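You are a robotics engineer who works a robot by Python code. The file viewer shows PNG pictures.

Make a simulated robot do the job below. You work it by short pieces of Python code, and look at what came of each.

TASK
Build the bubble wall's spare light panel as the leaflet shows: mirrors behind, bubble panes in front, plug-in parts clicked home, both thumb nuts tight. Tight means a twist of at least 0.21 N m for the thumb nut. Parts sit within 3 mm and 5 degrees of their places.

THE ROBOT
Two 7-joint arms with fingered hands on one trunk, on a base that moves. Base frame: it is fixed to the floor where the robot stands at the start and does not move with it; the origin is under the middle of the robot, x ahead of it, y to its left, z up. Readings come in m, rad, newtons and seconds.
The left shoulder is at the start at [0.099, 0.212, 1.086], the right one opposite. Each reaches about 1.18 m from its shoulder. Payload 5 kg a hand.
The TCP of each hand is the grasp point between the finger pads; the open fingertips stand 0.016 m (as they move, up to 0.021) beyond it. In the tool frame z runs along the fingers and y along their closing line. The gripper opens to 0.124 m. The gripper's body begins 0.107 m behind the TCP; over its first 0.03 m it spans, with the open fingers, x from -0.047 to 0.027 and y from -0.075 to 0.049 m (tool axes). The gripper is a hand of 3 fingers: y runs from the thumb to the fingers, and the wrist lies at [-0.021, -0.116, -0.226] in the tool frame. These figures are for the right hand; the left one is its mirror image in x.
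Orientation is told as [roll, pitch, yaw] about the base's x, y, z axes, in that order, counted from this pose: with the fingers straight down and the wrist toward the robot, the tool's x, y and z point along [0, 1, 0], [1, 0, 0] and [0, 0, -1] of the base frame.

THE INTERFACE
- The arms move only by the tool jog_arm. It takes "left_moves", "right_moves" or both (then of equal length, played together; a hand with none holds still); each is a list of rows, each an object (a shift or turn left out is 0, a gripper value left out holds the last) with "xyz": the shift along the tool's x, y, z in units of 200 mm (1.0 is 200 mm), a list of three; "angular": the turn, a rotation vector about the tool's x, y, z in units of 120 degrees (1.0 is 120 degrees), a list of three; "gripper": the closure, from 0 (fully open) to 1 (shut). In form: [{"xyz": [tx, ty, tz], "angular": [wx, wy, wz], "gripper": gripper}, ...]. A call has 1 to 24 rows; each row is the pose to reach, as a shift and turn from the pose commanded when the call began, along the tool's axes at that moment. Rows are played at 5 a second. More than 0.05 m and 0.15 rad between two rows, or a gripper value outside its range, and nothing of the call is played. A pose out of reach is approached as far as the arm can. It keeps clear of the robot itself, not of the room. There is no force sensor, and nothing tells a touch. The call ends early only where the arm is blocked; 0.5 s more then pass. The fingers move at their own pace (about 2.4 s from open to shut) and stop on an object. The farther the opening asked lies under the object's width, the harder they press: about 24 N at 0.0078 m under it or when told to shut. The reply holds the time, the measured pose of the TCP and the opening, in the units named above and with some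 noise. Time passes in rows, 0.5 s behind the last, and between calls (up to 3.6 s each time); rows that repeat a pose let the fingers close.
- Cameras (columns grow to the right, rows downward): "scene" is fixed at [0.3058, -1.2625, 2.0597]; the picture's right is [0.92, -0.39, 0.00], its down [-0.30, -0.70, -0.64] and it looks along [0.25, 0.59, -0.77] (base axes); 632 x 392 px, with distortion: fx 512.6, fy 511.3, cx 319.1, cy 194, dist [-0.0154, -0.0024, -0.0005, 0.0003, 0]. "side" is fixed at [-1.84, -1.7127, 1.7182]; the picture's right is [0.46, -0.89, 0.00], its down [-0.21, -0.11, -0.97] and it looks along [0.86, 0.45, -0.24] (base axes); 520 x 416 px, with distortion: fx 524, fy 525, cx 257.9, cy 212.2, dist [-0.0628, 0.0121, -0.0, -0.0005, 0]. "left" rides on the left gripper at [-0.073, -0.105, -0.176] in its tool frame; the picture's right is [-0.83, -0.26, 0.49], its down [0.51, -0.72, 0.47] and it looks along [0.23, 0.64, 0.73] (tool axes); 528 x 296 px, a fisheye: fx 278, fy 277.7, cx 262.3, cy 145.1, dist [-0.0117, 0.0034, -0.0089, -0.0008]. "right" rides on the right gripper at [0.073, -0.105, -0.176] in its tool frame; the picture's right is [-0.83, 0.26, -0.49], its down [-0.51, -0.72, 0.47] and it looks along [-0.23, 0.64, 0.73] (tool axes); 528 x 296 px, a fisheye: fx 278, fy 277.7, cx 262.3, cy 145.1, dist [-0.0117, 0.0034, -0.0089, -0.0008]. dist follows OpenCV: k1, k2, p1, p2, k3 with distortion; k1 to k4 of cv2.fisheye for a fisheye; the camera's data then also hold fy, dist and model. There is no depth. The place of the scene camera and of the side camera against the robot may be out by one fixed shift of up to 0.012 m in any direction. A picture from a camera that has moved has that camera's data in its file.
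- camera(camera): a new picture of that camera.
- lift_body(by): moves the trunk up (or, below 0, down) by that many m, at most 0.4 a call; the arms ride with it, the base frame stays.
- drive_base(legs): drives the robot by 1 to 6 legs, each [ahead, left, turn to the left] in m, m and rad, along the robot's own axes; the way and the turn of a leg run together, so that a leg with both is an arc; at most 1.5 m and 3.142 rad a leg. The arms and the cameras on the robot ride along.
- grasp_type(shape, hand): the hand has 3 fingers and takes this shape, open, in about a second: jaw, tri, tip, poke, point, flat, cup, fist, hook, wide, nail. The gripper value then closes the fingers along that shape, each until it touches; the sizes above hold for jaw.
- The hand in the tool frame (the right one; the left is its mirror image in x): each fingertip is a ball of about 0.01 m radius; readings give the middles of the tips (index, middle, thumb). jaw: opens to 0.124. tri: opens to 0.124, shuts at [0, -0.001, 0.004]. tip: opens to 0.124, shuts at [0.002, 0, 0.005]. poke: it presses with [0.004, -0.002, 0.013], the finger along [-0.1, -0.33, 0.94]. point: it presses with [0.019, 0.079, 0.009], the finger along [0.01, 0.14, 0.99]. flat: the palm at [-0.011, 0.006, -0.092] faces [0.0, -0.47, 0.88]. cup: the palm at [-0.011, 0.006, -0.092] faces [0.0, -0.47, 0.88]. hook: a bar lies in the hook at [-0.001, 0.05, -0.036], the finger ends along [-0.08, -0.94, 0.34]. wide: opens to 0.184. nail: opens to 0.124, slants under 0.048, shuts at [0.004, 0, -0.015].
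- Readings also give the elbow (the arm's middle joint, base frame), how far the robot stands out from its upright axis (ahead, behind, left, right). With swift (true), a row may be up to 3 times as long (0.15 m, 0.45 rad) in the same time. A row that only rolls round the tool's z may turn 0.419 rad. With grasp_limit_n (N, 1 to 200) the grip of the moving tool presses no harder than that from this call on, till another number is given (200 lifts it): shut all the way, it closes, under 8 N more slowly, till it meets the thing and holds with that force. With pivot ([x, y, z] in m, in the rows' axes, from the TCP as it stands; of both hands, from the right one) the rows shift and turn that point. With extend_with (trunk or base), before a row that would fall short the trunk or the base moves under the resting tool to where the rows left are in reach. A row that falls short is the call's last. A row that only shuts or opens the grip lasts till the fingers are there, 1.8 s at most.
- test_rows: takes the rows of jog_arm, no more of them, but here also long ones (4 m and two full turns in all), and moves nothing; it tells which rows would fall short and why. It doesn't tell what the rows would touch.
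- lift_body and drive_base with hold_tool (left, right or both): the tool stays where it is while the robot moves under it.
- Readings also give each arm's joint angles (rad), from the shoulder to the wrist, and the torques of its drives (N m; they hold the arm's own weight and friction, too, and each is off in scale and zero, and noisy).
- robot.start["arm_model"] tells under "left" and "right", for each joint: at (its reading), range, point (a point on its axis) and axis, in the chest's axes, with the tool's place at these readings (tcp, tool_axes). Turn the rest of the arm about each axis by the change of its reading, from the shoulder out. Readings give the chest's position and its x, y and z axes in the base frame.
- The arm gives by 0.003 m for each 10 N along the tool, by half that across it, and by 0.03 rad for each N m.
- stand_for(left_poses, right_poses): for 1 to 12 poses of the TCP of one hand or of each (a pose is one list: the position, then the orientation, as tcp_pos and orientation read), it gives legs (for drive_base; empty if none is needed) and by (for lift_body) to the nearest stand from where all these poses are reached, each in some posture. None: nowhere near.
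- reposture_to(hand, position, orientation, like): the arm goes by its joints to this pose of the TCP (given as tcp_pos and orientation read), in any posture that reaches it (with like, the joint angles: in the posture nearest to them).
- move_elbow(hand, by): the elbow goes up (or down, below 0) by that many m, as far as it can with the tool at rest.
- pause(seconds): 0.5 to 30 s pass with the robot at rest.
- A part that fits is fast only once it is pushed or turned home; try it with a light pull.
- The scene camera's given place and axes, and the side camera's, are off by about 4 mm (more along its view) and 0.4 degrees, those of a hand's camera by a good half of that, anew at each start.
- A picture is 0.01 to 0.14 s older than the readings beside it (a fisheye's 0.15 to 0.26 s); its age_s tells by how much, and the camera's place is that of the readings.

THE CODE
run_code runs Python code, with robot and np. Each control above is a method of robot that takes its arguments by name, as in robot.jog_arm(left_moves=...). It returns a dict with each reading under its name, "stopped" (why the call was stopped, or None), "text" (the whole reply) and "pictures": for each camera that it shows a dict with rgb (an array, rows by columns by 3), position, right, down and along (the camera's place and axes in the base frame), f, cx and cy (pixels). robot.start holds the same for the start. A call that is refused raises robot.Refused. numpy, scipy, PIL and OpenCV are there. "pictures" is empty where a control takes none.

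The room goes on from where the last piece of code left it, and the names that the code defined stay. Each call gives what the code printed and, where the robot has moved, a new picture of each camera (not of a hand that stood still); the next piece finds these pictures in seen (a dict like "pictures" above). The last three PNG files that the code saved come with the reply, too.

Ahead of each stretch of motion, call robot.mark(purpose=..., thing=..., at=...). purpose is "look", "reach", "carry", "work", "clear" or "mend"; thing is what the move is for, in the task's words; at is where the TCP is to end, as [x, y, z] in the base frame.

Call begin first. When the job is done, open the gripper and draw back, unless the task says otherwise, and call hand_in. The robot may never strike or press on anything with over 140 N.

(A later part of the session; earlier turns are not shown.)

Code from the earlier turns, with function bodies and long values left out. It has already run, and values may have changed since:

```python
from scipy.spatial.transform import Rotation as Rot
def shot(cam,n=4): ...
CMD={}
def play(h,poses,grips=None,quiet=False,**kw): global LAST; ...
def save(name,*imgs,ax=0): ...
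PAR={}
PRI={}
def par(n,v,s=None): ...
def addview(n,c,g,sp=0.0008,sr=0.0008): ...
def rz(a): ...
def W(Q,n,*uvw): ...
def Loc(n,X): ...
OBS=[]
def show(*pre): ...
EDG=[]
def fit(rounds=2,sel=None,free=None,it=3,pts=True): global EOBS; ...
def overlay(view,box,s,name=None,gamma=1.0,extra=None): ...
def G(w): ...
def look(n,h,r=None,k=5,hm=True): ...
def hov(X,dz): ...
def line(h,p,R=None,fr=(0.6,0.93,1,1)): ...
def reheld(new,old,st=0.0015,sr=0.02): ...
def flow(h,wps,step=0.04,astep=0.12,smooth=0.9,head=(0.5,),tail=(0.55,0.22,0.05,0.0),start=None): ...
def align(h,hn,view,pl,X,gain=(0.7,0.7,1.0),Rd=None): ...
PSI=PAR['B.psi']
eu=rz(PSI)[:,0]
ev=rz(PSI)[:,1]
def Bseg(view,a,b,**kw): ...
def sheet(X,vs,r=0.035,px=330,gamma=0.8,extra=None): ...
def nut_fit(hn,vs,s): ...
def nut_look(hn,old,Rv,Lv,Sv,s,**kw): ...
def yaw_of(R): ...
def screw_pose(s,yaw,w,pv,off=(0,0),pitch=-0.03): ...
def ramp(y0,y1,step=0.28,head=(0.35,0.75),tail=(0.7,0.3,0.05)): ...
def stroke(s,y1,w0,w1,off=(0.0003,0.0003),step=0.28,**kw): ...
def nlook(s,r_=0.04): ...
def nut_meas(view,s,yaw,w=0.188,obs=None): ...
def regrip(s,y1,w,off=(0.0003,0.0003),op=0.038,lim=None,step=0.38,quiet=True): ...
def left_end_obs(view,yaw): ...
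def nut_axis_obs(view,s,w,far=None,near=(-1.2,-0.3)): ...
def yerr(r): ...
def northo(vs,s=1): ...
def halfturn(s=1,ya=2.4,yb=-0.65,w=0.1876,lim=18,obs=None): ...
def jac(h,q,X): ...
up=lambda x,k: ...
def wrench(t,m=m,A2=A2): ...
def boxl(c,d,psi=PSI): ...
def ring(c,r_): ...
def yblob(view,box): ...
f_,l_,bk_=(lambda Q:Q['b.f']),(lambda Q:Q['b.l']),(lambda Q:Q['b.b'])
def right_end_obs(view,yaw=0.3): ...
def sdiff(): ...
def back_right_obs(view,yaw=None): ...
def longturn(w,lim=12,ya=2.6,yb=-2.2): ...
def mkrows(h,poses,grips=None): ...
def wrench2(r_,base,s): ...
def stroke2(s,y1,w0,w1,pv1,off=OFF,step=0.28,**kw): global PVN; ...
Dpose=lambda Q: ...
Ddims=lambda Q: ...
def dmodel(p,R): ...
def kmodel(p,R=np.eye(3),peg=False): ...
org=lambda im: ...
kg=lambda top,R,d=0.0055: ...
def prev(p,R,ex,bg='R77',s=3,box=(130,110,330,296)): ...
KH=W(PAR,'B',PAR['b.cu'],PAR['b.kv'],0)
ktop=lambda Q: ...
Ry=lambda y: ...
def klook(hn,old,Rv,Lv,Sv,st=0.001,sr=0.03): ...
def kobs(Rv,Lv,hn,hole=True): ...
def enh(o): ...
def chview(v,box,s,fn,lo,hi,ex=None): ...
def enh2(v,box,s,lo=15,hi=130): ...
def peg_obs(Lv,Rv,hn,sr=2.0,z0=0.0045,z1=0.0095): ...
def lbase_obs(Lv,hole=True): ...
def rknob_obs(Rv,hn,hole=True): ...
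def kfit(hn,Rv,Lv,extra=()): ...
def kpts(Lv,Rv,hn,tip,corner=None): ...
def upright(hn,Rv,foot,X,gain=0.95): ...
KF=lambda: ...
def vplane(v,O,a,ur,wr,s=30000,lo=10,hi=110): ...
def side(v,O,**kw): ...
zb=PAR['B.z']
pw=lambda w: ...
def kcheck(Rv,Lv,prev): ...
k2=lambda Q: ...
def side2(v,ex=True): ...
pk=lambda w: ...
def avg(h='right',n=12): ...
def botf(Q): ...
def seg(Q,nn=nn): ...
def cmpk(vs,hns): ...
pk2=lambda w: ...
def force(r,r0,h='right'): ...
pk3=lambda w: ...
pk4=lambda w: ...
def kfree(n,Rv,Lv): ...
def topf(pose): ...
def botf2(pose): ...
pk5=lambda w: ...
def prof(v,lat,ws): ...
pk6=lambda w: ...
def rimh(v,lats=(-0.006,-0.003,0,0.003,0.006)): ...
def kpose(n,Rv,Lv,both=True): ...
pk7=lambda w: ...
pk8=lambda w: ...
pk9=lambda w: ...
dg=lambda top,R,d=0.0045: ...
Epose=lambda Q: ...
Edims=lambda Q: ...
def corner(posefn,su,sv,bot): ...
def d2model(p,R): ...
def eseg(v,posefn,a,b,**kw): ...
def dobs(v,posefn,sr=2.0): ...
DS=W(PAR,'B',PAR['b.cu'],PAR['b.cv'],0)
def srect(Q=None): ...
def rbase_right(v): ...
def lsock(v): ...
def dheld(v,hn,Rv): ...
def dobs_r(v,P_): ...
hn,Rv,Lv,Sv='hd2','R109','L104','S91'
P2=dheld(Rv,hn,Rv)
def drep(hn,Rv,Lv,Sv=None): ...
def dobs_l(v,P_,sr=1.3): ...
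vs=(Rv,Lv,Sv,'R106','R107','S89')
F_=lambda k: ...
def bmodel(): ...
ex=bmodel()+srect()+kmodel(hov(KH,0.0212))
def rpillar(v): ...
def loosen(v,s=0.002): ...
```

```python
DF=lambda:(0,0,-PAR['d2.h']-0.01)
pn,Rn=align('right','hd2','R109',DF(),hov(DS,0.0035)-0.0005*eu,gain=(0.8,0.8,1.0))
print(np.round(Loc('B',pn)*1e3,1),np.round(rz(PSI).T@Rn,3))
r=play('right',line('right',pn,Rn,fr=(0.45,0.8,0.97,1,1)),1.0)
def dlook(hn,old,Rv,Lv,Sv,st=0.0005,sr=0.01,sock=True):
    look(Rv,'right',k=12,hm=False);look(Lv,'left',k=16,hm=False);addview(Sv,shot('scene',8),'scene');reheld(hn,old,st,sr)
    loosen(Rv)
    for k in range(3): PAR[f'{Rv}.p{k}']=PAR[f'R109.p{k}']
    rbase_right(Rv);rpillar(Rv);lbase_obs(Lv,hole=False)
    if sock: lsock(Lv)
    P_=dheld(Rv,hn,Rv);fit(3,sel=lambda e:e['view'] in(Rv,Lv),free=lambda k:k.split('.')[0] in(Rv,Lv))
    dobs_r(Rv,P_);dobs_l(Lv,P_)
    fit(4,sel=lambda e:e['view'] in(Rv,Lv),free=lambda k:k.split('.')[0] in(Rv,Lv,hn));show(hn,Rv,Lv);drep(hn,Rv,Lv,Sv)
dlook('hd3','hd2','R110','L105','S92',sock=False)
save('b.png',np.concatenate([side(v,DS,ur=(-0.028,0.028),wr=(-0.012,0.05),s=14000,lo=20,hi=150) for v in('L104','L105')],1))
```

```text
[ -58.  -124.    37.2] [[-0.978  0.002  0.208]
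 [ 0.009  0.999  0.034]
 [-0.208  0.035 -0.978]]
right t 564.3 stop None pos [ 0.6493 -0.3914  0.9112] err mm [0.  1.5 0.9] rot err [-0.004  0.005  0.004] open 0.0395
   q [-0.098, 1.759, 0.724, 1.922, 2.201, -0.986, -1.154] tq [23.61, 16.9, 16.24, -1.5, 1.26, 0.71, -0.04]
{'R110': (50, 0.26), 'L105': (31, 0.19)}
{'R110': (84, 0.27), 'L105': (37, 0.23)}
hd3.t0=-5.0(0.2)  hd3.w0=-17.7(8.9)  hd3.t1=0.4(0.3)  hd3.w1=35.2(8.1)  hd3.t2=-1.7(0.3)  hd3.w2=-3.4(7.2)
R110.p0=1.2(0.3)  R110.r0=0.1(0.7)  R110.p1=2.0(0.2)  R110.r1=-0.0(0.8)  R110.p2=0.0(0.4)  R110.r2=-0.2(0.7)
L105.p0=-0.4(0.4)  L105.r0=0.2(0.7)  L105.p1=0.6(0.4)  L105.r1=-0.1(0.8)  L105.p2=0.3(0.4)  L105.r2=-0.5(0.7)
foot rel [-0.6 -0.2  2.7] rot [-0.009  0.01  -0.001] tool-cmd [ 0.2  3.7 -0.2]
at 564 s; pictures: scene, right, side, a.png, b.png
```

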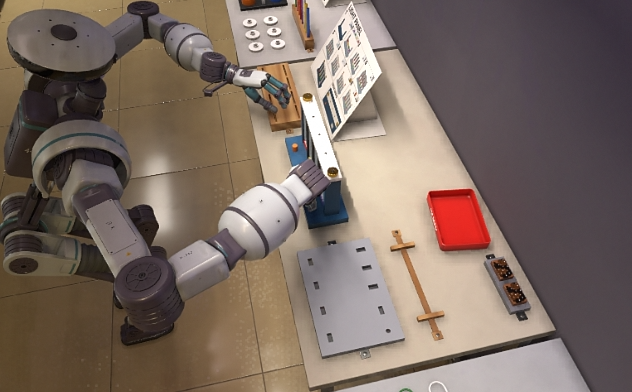

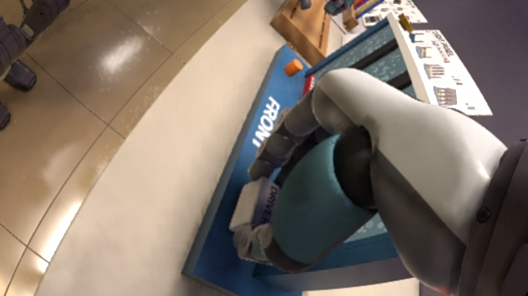

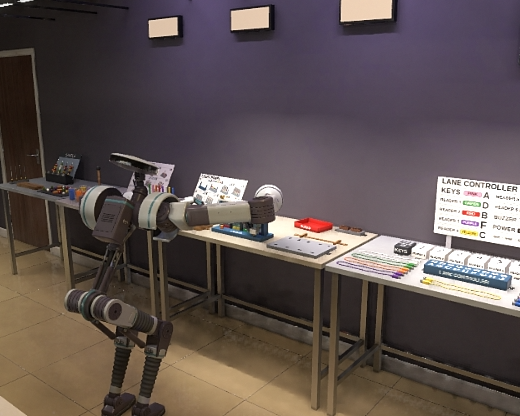

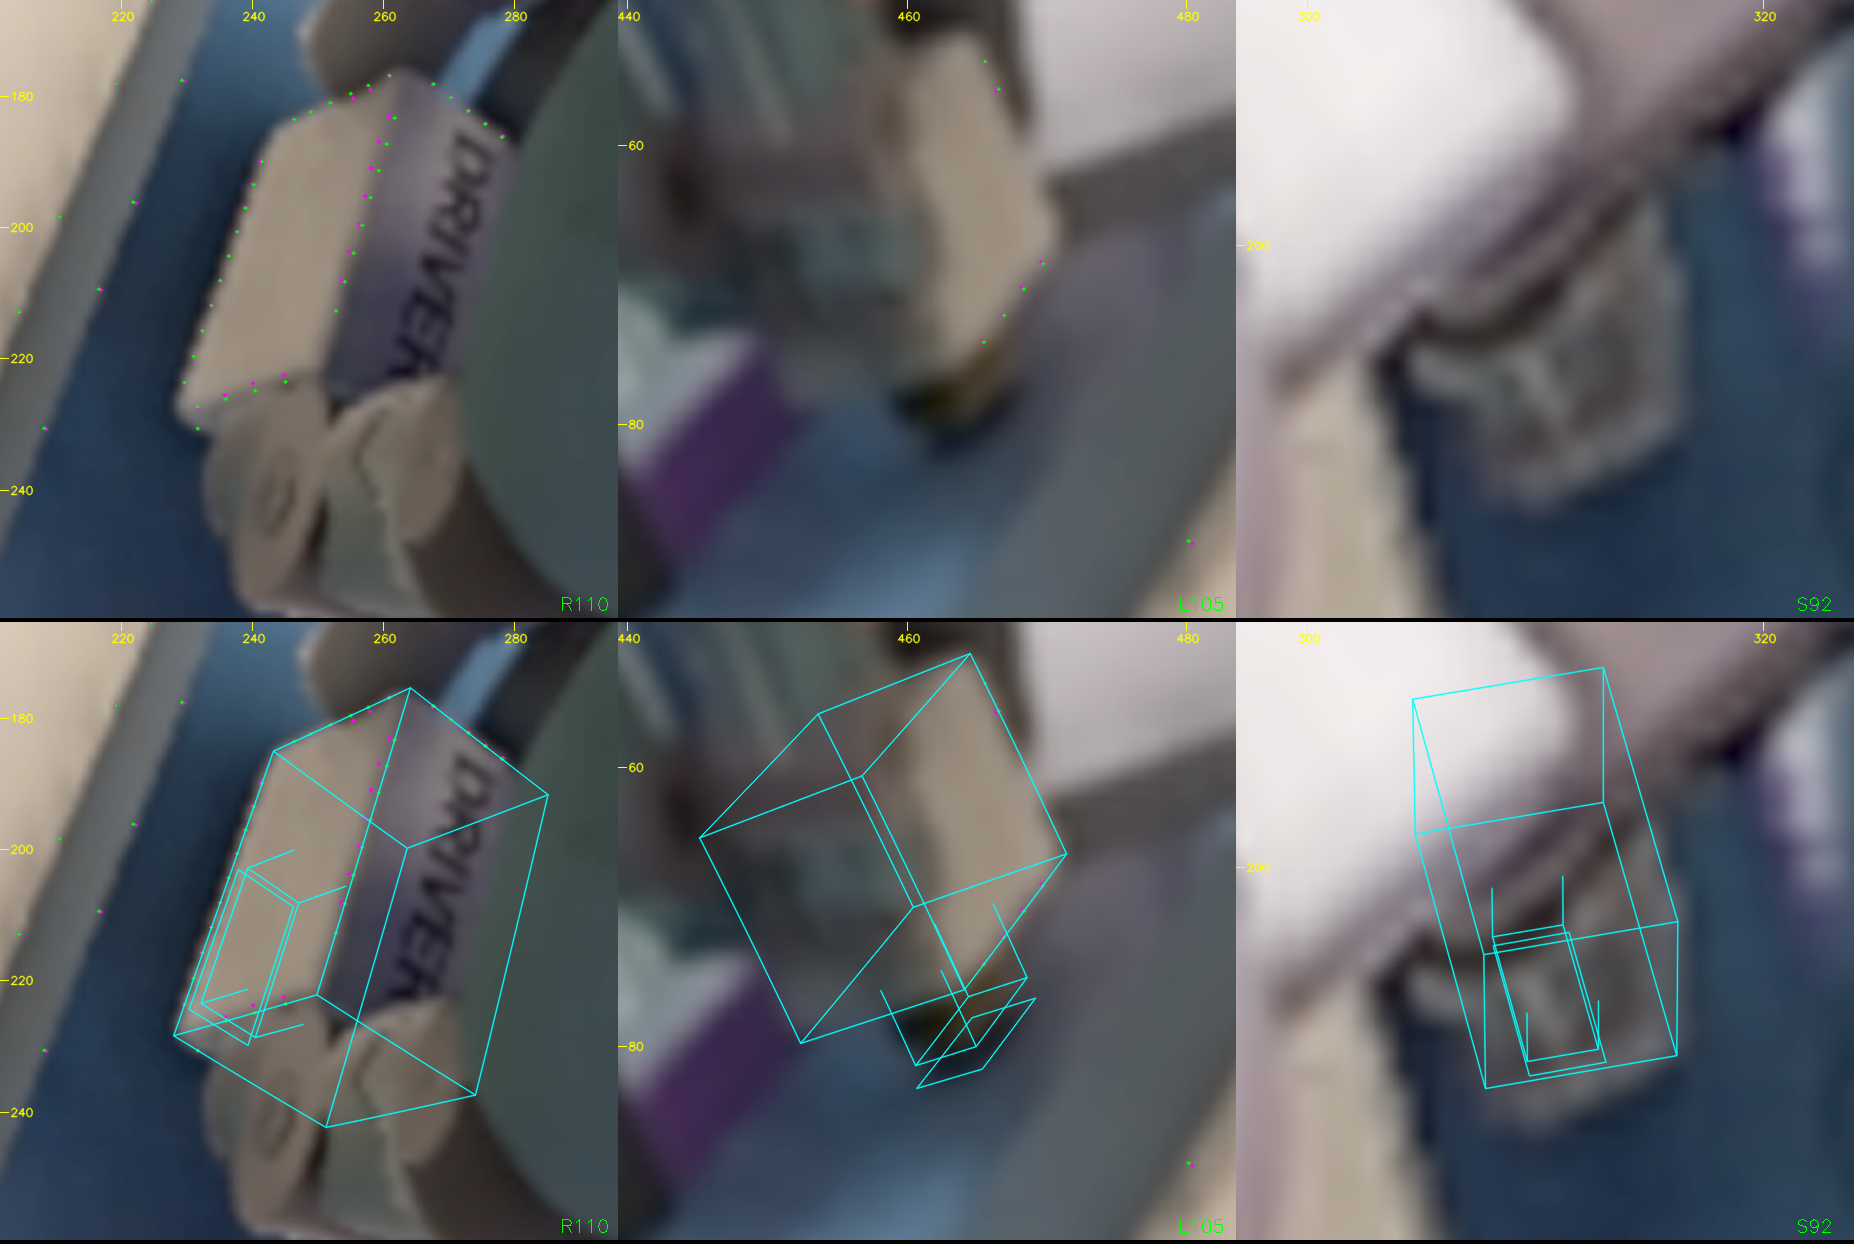

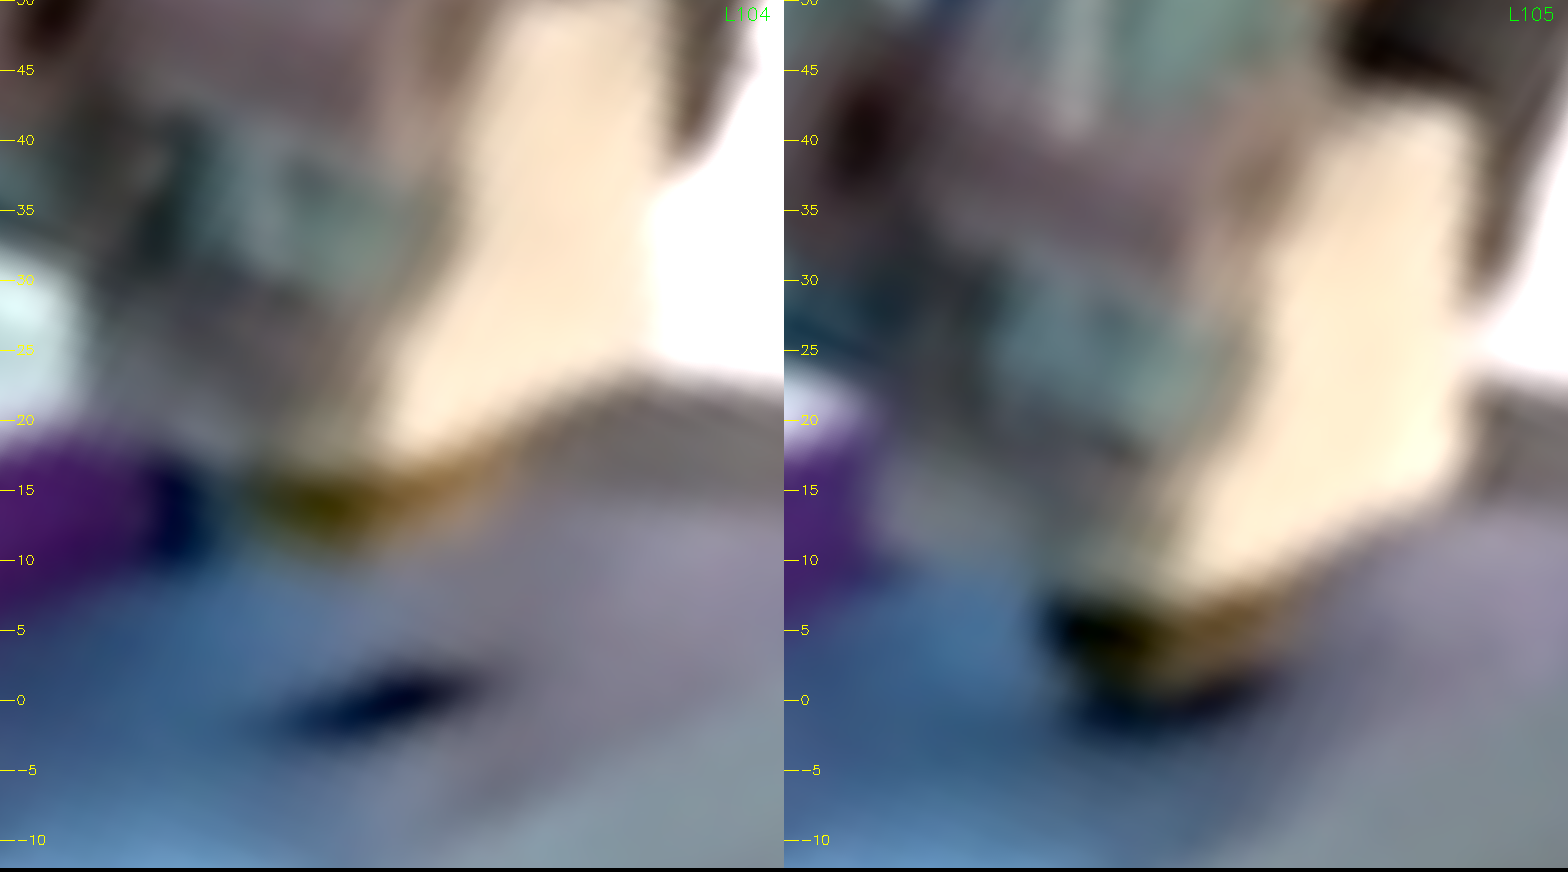

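```python
pd=CMD['right'][0]+0.0001*eu;Rn=CMD['right'][1];pw=lambda w:np.r_[pd[:2],zb+w];w0=pd[2]-zb
T1=np.array(r['right_joint torques'])
r=play('right',[(pw(w0-d),Rn) for d in(0.0015,0.004,0.007,0.009,0.0095,0.0095)],1.0)
print(r['right_fingertips'],np.round(Loc('B',np.array(r['right_tcp_pos']))*1e3,1),force(r,T1))
dlook('hd4','hd3','R111','L106','S93',sock=False)
```

```text
right t 565.6 stop None pos [ 0.6489 -0.3915  0.9041] err mm [-0.5  1.4  3.3] rot err [-0.002  0.004  0.003] open 0.0396
   q [-0.108, 1.759, 0.719, 1.922, 2.199, -0.972, -1.164] tq [20.51, 15.04, 14.08, -0.66, 0.66, 0.79, -0.2]
[[0.0077, 0.029, 0.0045], [-0.0166, 0.0297, 0.0047], [0.0008, -0.0289, 0.0028]] [ -58.6 -122.7   31. ] [ 1.7  1.1 -5.9]
{'R111': (46, 0.15), 'L106': (30, 0.22)}
{'R111': (80, 0.17), 'L106': (36, 0.27)}
hd4.t0=-5.0(0.2)  hd4.w0=-16.7(8.9)  hd4.t1=0.6(0.3)  hd4.w1=32.0(8.0)  hd4.t2=-1.7(0.4)  hd4.w2=-7.5(7.1)
R111.p0=1.0(0.3)  R111.r0=-0.2(0.7)  R111.p1=2.1(0.2)  R111.r1=0.0(0.8)  R111.p2=-1.0(0.5)  R111.r2=-0.1(0.7)
L106.p0=-0.7(0.4)  L106.r0=0.3(0.7)  L106.p1=0.4(0.4)  L106.r1=0.0(0.8)  L106.p2=0.2(0.4)  L106.r2=-0.8(0.7)
foot rel [-0.7 -0.2 -4. ] rot [-0.006  0.005 -0.005] tool-cmd [-0.3  3.4  2.5]
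at 566 s; pictures: scene, right, side, a.png
```

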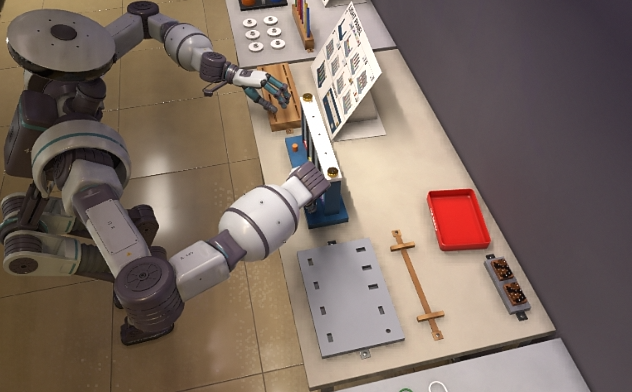

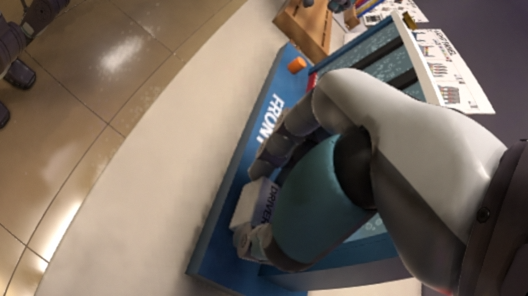

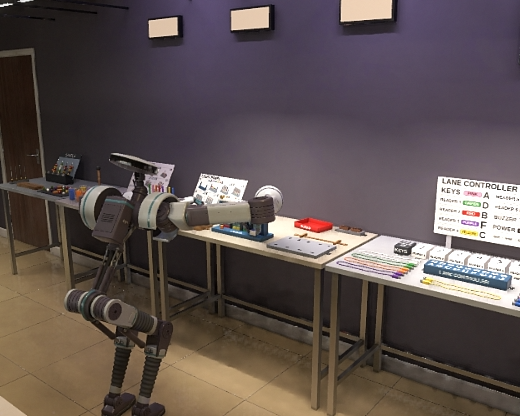

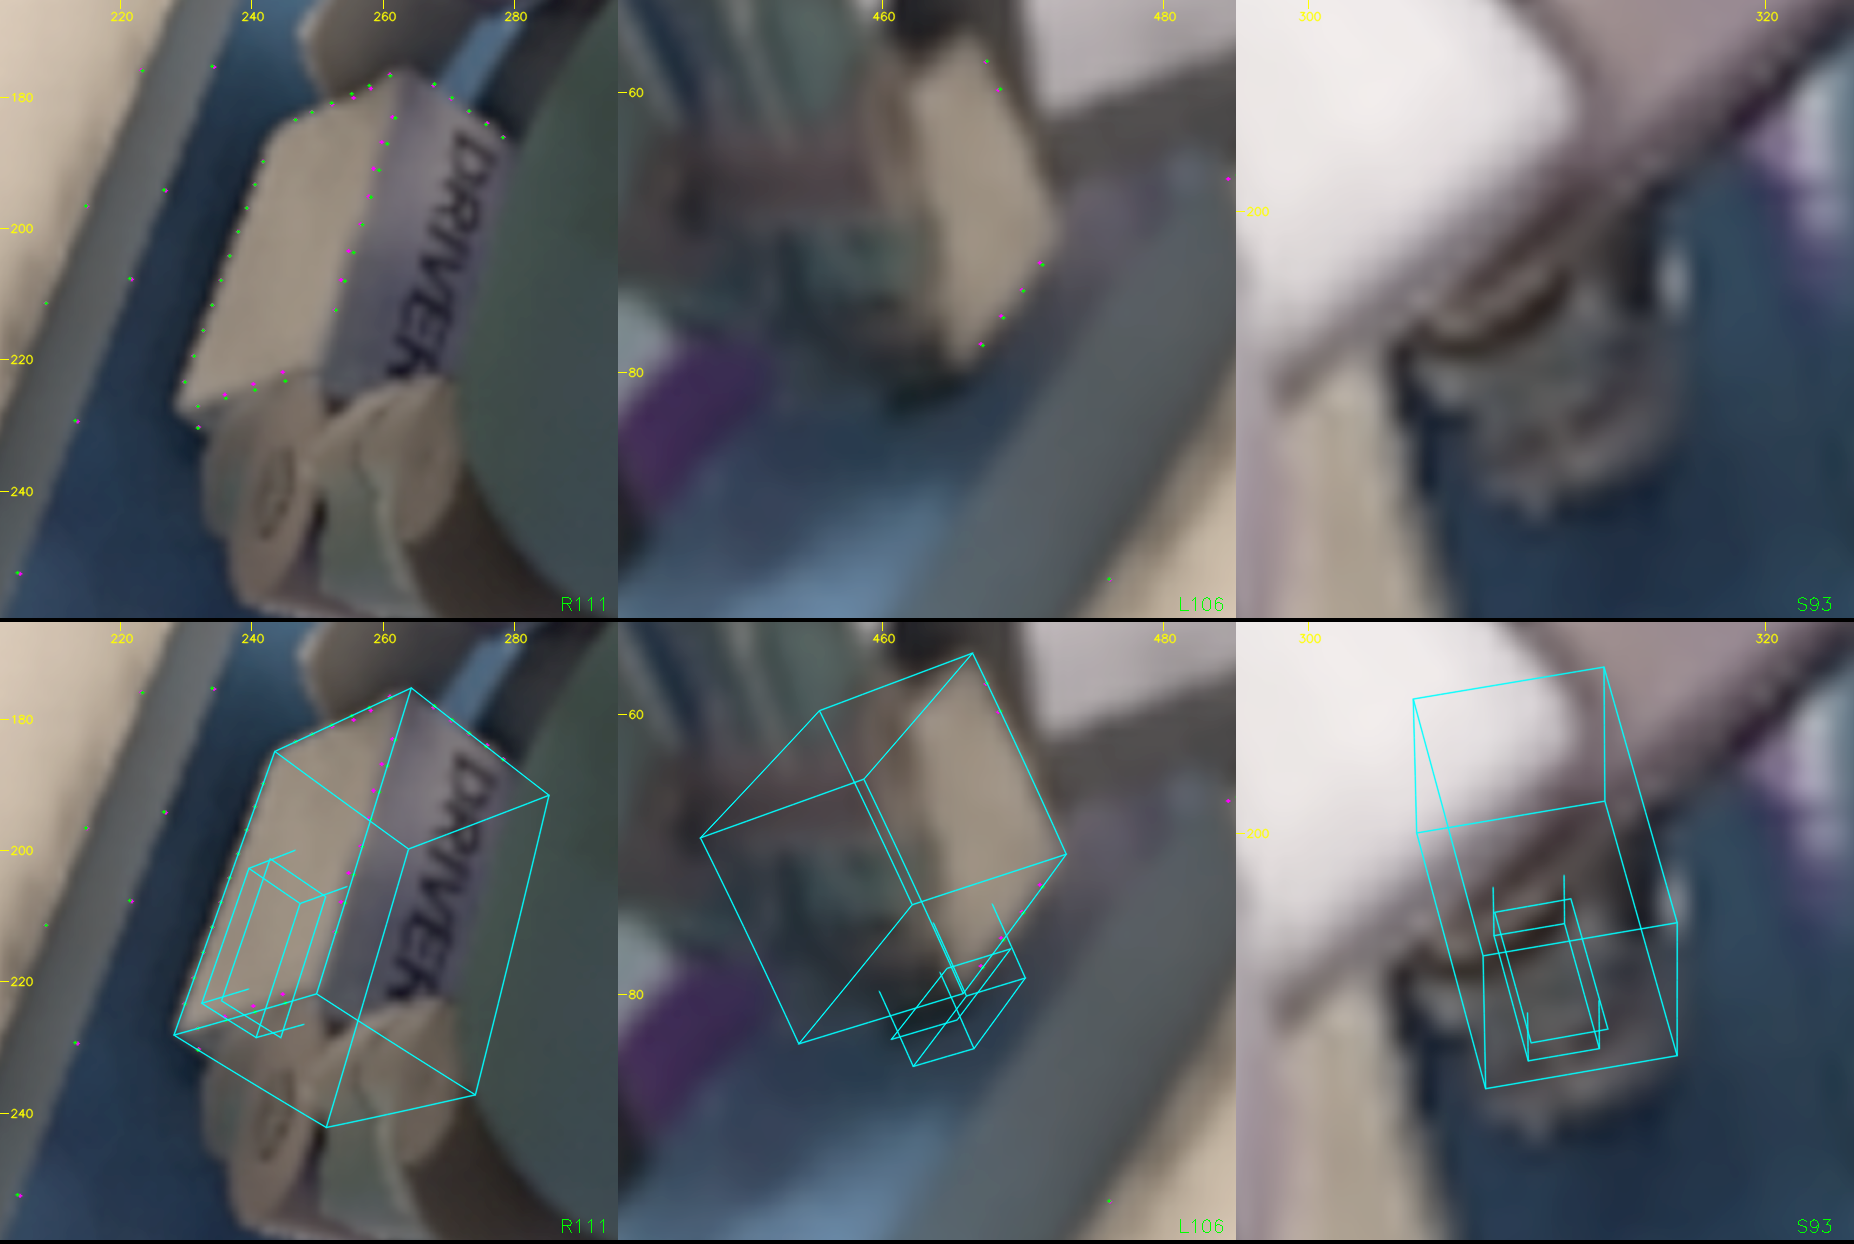

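```python
robot.mark(purpose='work',thing='DRIVER box',at=list(map(float,pw(0.0235))))
r=play('right',[(pw(w),Rn) for w in(0.025,0.021,0.016,0.011,0.007,0.006,0.006)],1.0)
print(r['right_fingertips'],np.round(Loc('B',np.array(r['right_tcp_pos']))*1e3,1),force(r,T1))
dlook('hd5','hd4','R112','L107','S94',st=0.002,sr=0.03,sock=False)
```

```text
right t 567.3 stop None pos [ 0.6494 -0.3903  0.8961] err mm [ 0.   2.6 17. ] rot err [-0.001 -0.012 -0.006] open 0.0413
   q [-0.115, 1.751, 0.71, 1.93, 2.183, -0.942, -1.166] tq [4.11, 14.35, 2.28, 2.92, -1.66, -1.33, -0.42]
[[0.0079, 0.0273, 0.004], [-0.0166, 0.0297, 0.0047], [-0.0003, -0.0292, 0.0015]] [ -58.3 -121.4   23. ] [  2.3   3.5 -32.4]
{'R112': (43, 0.19), 'L107': (29, 0.21)}
{'R112': (77, 0.3), 'L107': (33, 0.24)}
hd5.t0=-6.7(0.3)  hd5.w0=-33.6(18.7)  hd5.t1=0.8(0.5)  hd5.w1=60.3(12.3)  hd5.t2=-3.1(0.7)  hd5.w2=-11.7(10.6)
R112.p0=0.5(0.5)  R112.r0=0.1(0.8)  R112.p1=0.8(0.2)  R112.r1=0.0(0.8)  R112.p2=-0.0(0.7)  R112.r2=-0.3(0.7)
L107.p0=-0.7(0.4)  L107.r0=0.3(0.7)  L107.p1=0.2(0.4)  L107.r1=0.0(0.8)  L107.p2=0.1(0.4)  L107.r2=-0.8(0.7)
foot rel [-0.2 -0.3 -9.7] rot [-0.018  0.02  -0.019] tool-cmd [-0.5  3.6 16.8]
at 567 s; pictures: scene, right, side, a.png
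```

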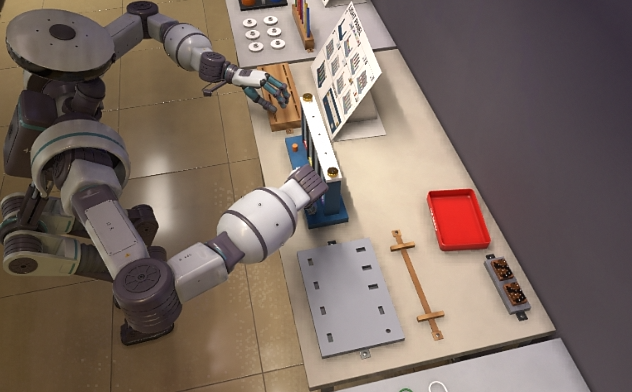

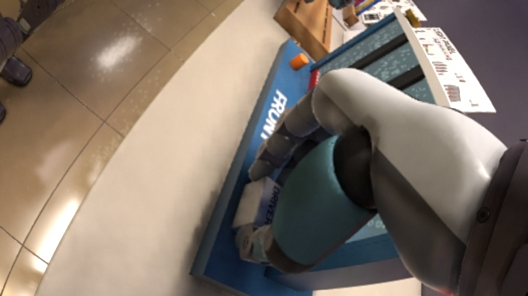

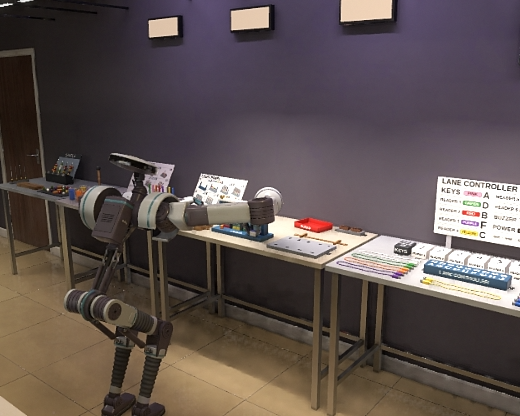

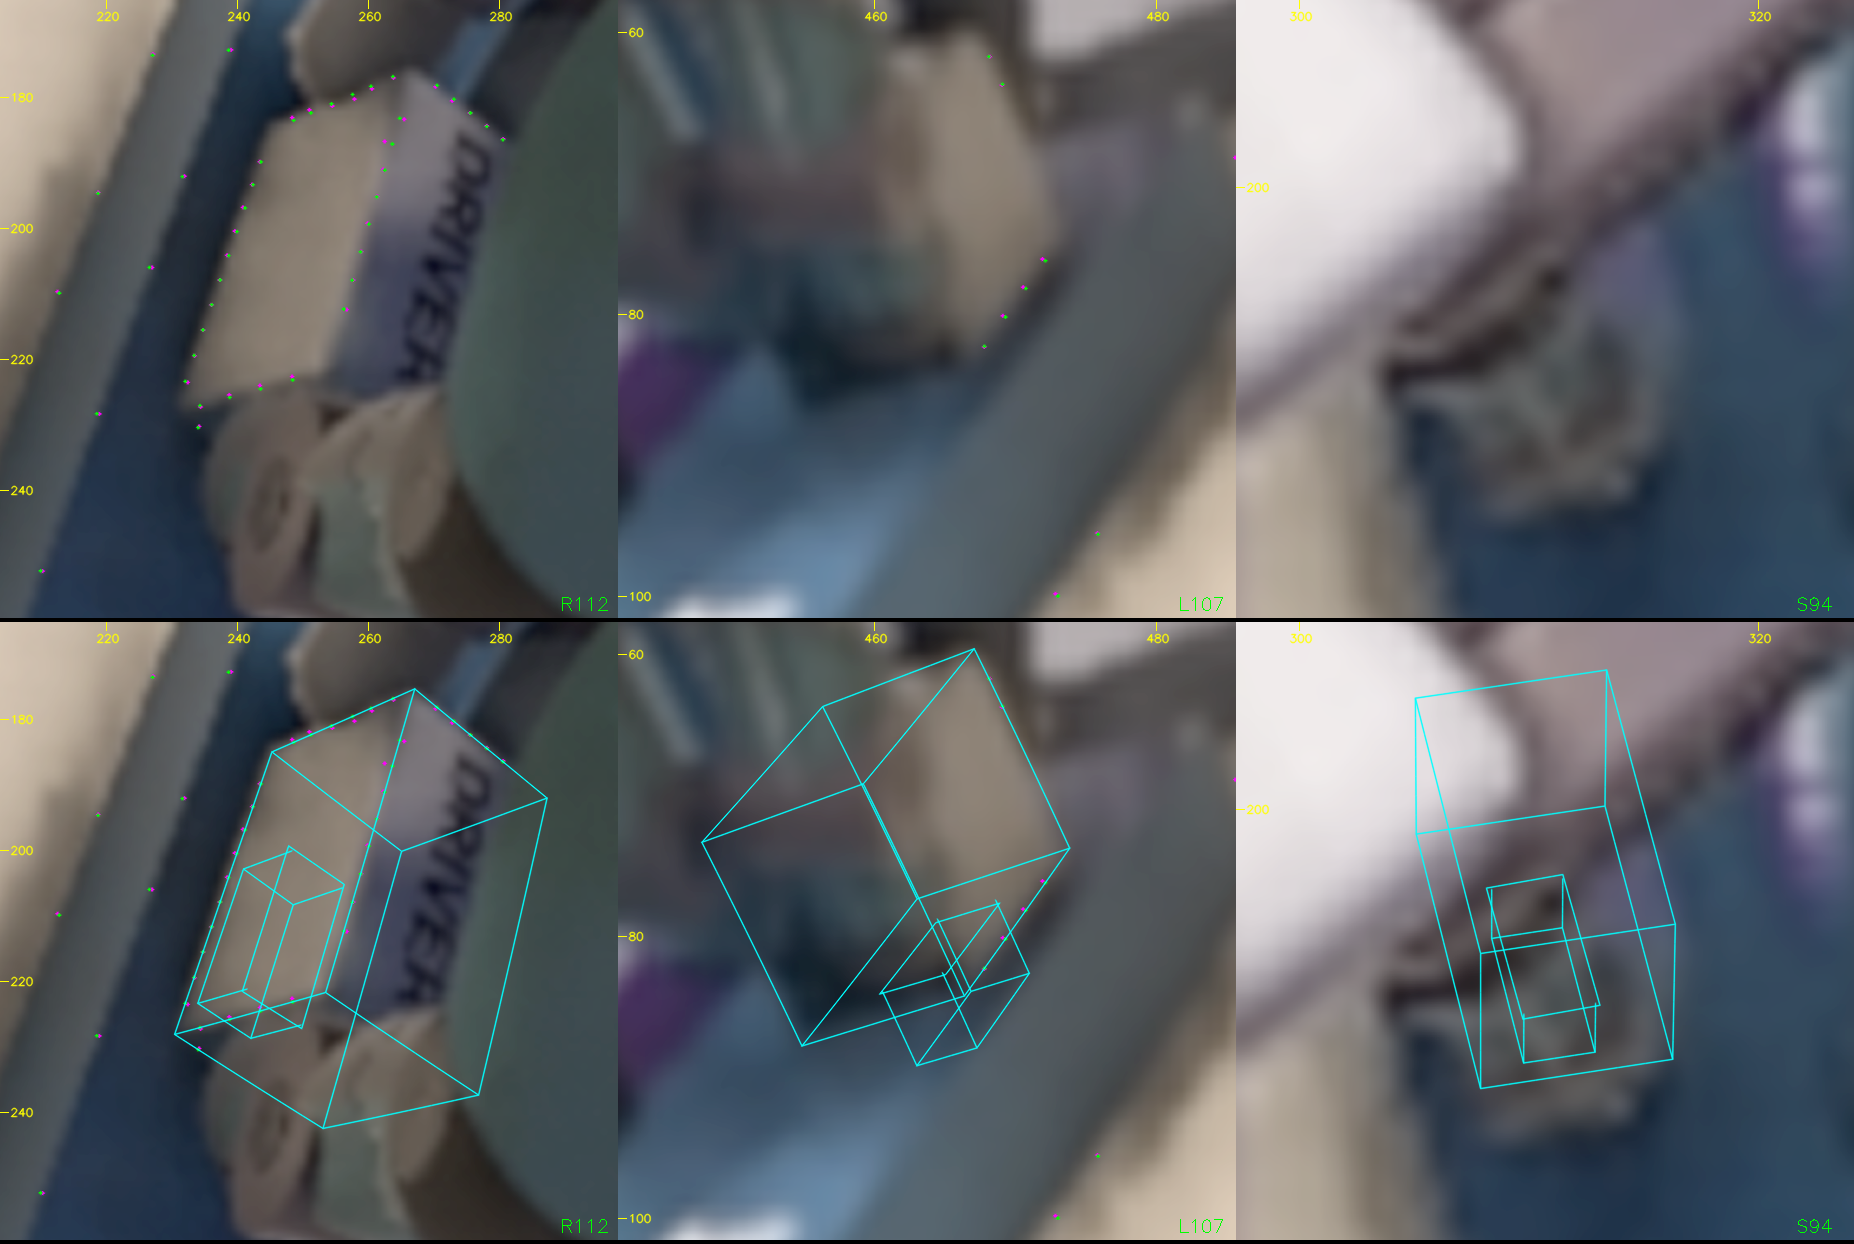

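```python
pw2=lambda w:pw(w)+0.0005*ev
robot.mark(purpose='work',thing='DRIVER box',at=list(map(float,pw2(0.029))))
r=play('right',[(pw2(w),Rn) for w in(0.012,0.019,0.0225,0.0235,0.026,0.0285,0.0295,0.0295)],1.0,grasp_limit_n=4)
print(r['right_fingertips'],np.round(Loc('B',np.array(r['right_tcp_pos']))*1e3,1),force(r,T1))
reheld('hd5b','hd5',0.003,0.03);PAR['hd5b.t2']+=0.004;PAR['hd5b.t0']+=0.001
dlook('hd6','hd5b','R113','L108','S95',st=0.003,sr=0.03,sock=False)
```

```text
right t 569.0 stop None pos [ 0.6493 -0.3907  0.9008] err mm [-0.2  1.7 -1.8] rot err [-0.002 -0.    -0.002] open 0.0395
   q [-0.105, 1.756, 0.712, 1.929, 2.19, -0.962, -1.159] tq [25.64, 15.34, 17.68, -1.64, 1.63, 1.15, -0.27]
[[0.0092, 0.0297, 0.0047], [-0.0152, 0.0309, 0.0051], [-0.0001, -0.0314, 0.0041]] [ -58.4 -121.8   27.7] [0.4 0.2 2.8]
{'R113': (46, 0.26), 'L108': (31, 0.21)}
{'R113': (80, 0.21), 'L108': (36, 0.2)}
hd6.t0=-5.2(0.3)  hd6.w0=-35.1(17.5)  hd6.t1=1.2(0.4)  hd6.w1=63.9(11.4)  hd6.t2=0.1(0.6)  hd6.w2=-4.0(9.1)
R113.p0=0.9(0.3)  R113.r0=-0.3(0.7)  R113.p1=1.5(0.2)  R113.r1=-0.0(0.8)  R113.p2=-1.3(0.5)  R113.r2=-0.1(0.7)
L108.p0=-0.4(0.4)  L108.r0=-0.2(0.7)  L108.p1=-0.1(0.4)  L108.r1=-0.2(0.8)  L108.p2=0.7(0.4)  L108.r2=-0.7(0.7)
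foot rel [-0.4 -0.4 -9.7] rot [-0.024  0.033 -0.006] tool-cmd [ 0.5  2.8 -3.2]
at 569 s; pictures: scene, right, side, a.png
```

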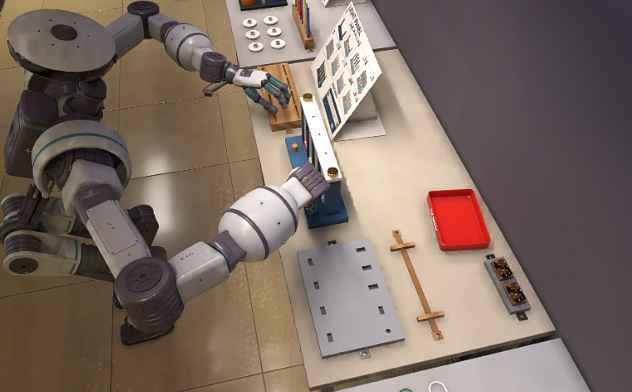

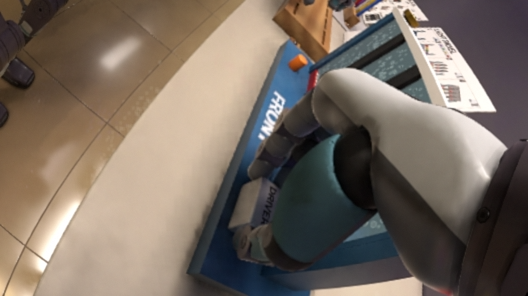

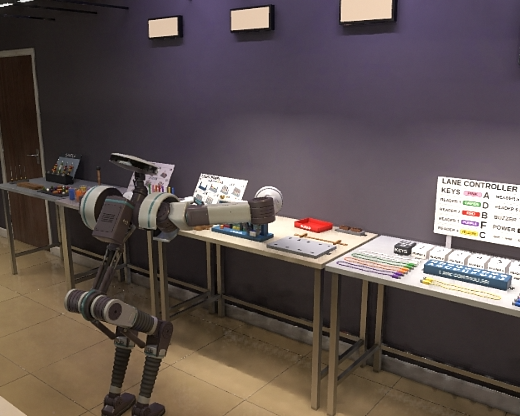

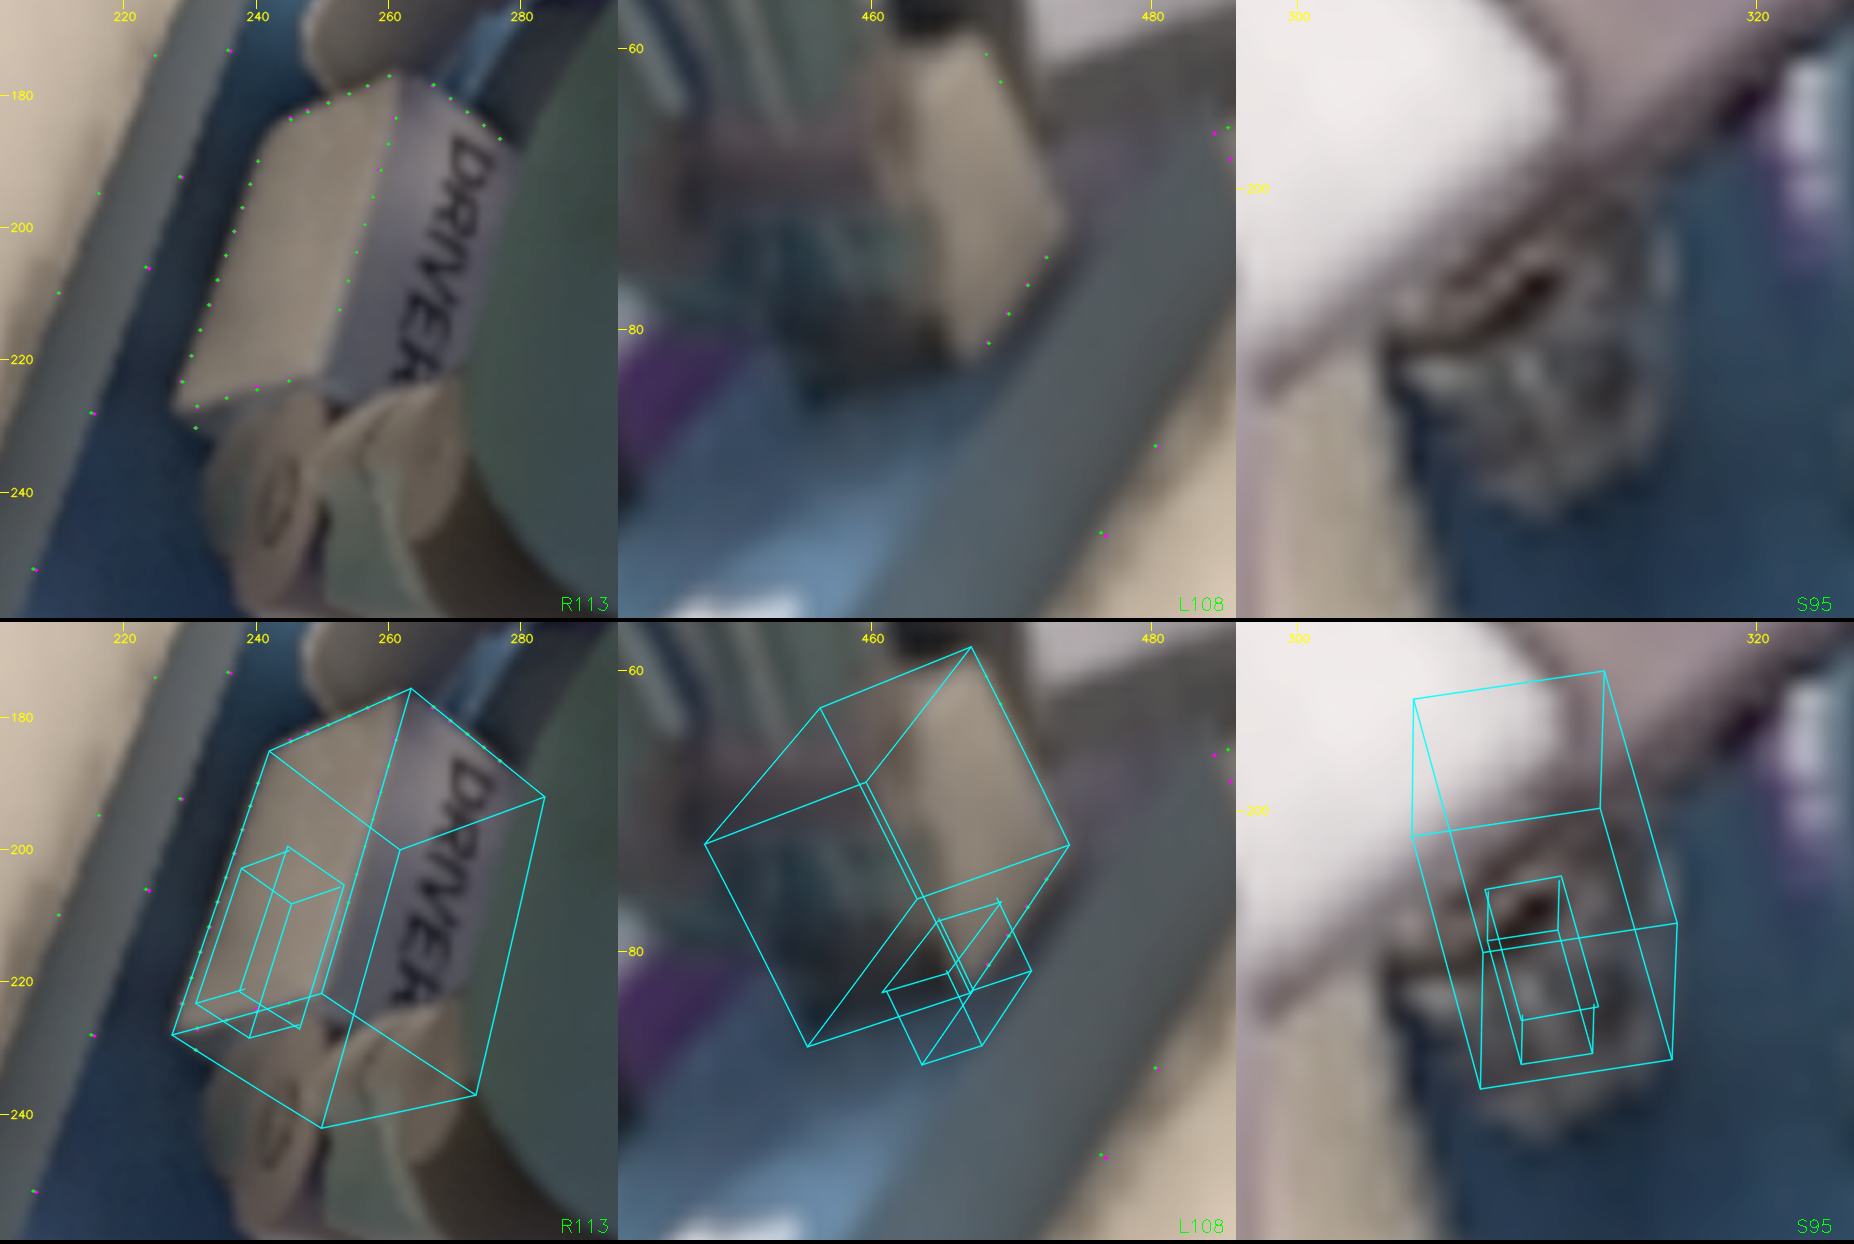

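```python
p0=CMD['right'][0].copy();pe=hov(p0,0.04)-0.018*eu
robot.mark(purpose='clear',thing='DRIVER box',at=list(map(float,pe)))
pA=hov(p0,-0.002)
ps=[(pA,Rn),(pA,Rn)]+flow('right',[(hov(p0,0.02)-0.003*eu,Rn),(pe,Rn)],step=0.016,start=(pA,Rn))
r=play('right',ps,G(0.064),grasp_limit_n=200)
look('R114','right',k=12,hm=False);look('L109','left',k=20,hm=False);addview('S96',shot('scene',8),'scene')
Rv,Lv,Sv='R114','L109','S96';loosen(Rv)
for k in range(3): PAR[f'{Rv}.p{k}']=PAR[f'R110.p{k}']
rbase_right(Rv);rpillar(Rv);lbase_obs(Lv,hole=False)
fit(3,sel=lambda e:e['view'] in(Rv,Lv),free=lambda k:k.split('.')[0] in(Rv,Lv))
for k,s_ in(('du',0.0007),('dv',0.0007),('dw',0.003),('a',0.05),('b',0.05),('c',0.05)): par('dF.'+k,0,s_)
def PF(Q):
    R=rz(PSI)@Rot.from_rotvec([Q['dF.a'],Q['dF.b'],Q['dF.c']]).as_matrix()
    return DS+rz(PSI)@np.array([Q['dF.du'],Q['dF.dv'],Q['dF.dw']])+R[:,2]*Q['d2.h'],R
dobs_r(Rv,PF);dobs_l(Lv,PF);eseg(Rv,PF,(1,1,0),(1,-1,0),t1=0.7);eseg(Lv,PF,(-1,1,1),(1,1,1),nmax=4,sr=1.3);eseg(Lv,PF,(1,1,0),(1,1,1),nmax=4,sr=1.3)
fit(4,sel=lambda e:e['view'] in(Rv,Lv),free=lambda k:k.split('.')[0] in(Rv,Lv,'dF'));show('dF')
ex=d2model(*PF(PAR));X=hov(DS,0.013)
save('a.png',sheet(X,[Rv,Lv,Sv],0.04,620,0.7),sheet(X,[Rv,Lv,Sv],0.04,620,0.7,extra=ex))
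print('knob rim',rimh(Lv))
```

```text
right t 570.9 stop None pos [ 0.6321 -0.3885  0.9442] err mm [0.3 0.7 1.6] rot err [-0.002 -0.002 -0.002] open 0.0644
   q [-0.021, 1.719, 0.735, 1.963, 2.175, -1.047, -1.089] tq [20.96, 17.59, 15.16, -2.02, 1.31, 0.97, -0.25]
{'R114': (42, 0.16), 'L109': (30, 0.25)}
{'R114': (82, 0.17), 'L109': (44, 0.33)}
dF.du=0.2(0.3)  dF.dv=0.1(0.4)  dF.dw=-0.4(0.4)  dF.a=-30.7(17.3)  dF.b=40.3(13.8)  dF.c=4.7(10.7)
knob rim [0.  0.3 0.5 0.8 0.9]
at 571 s; pictures: scene, right, side, a.png
```

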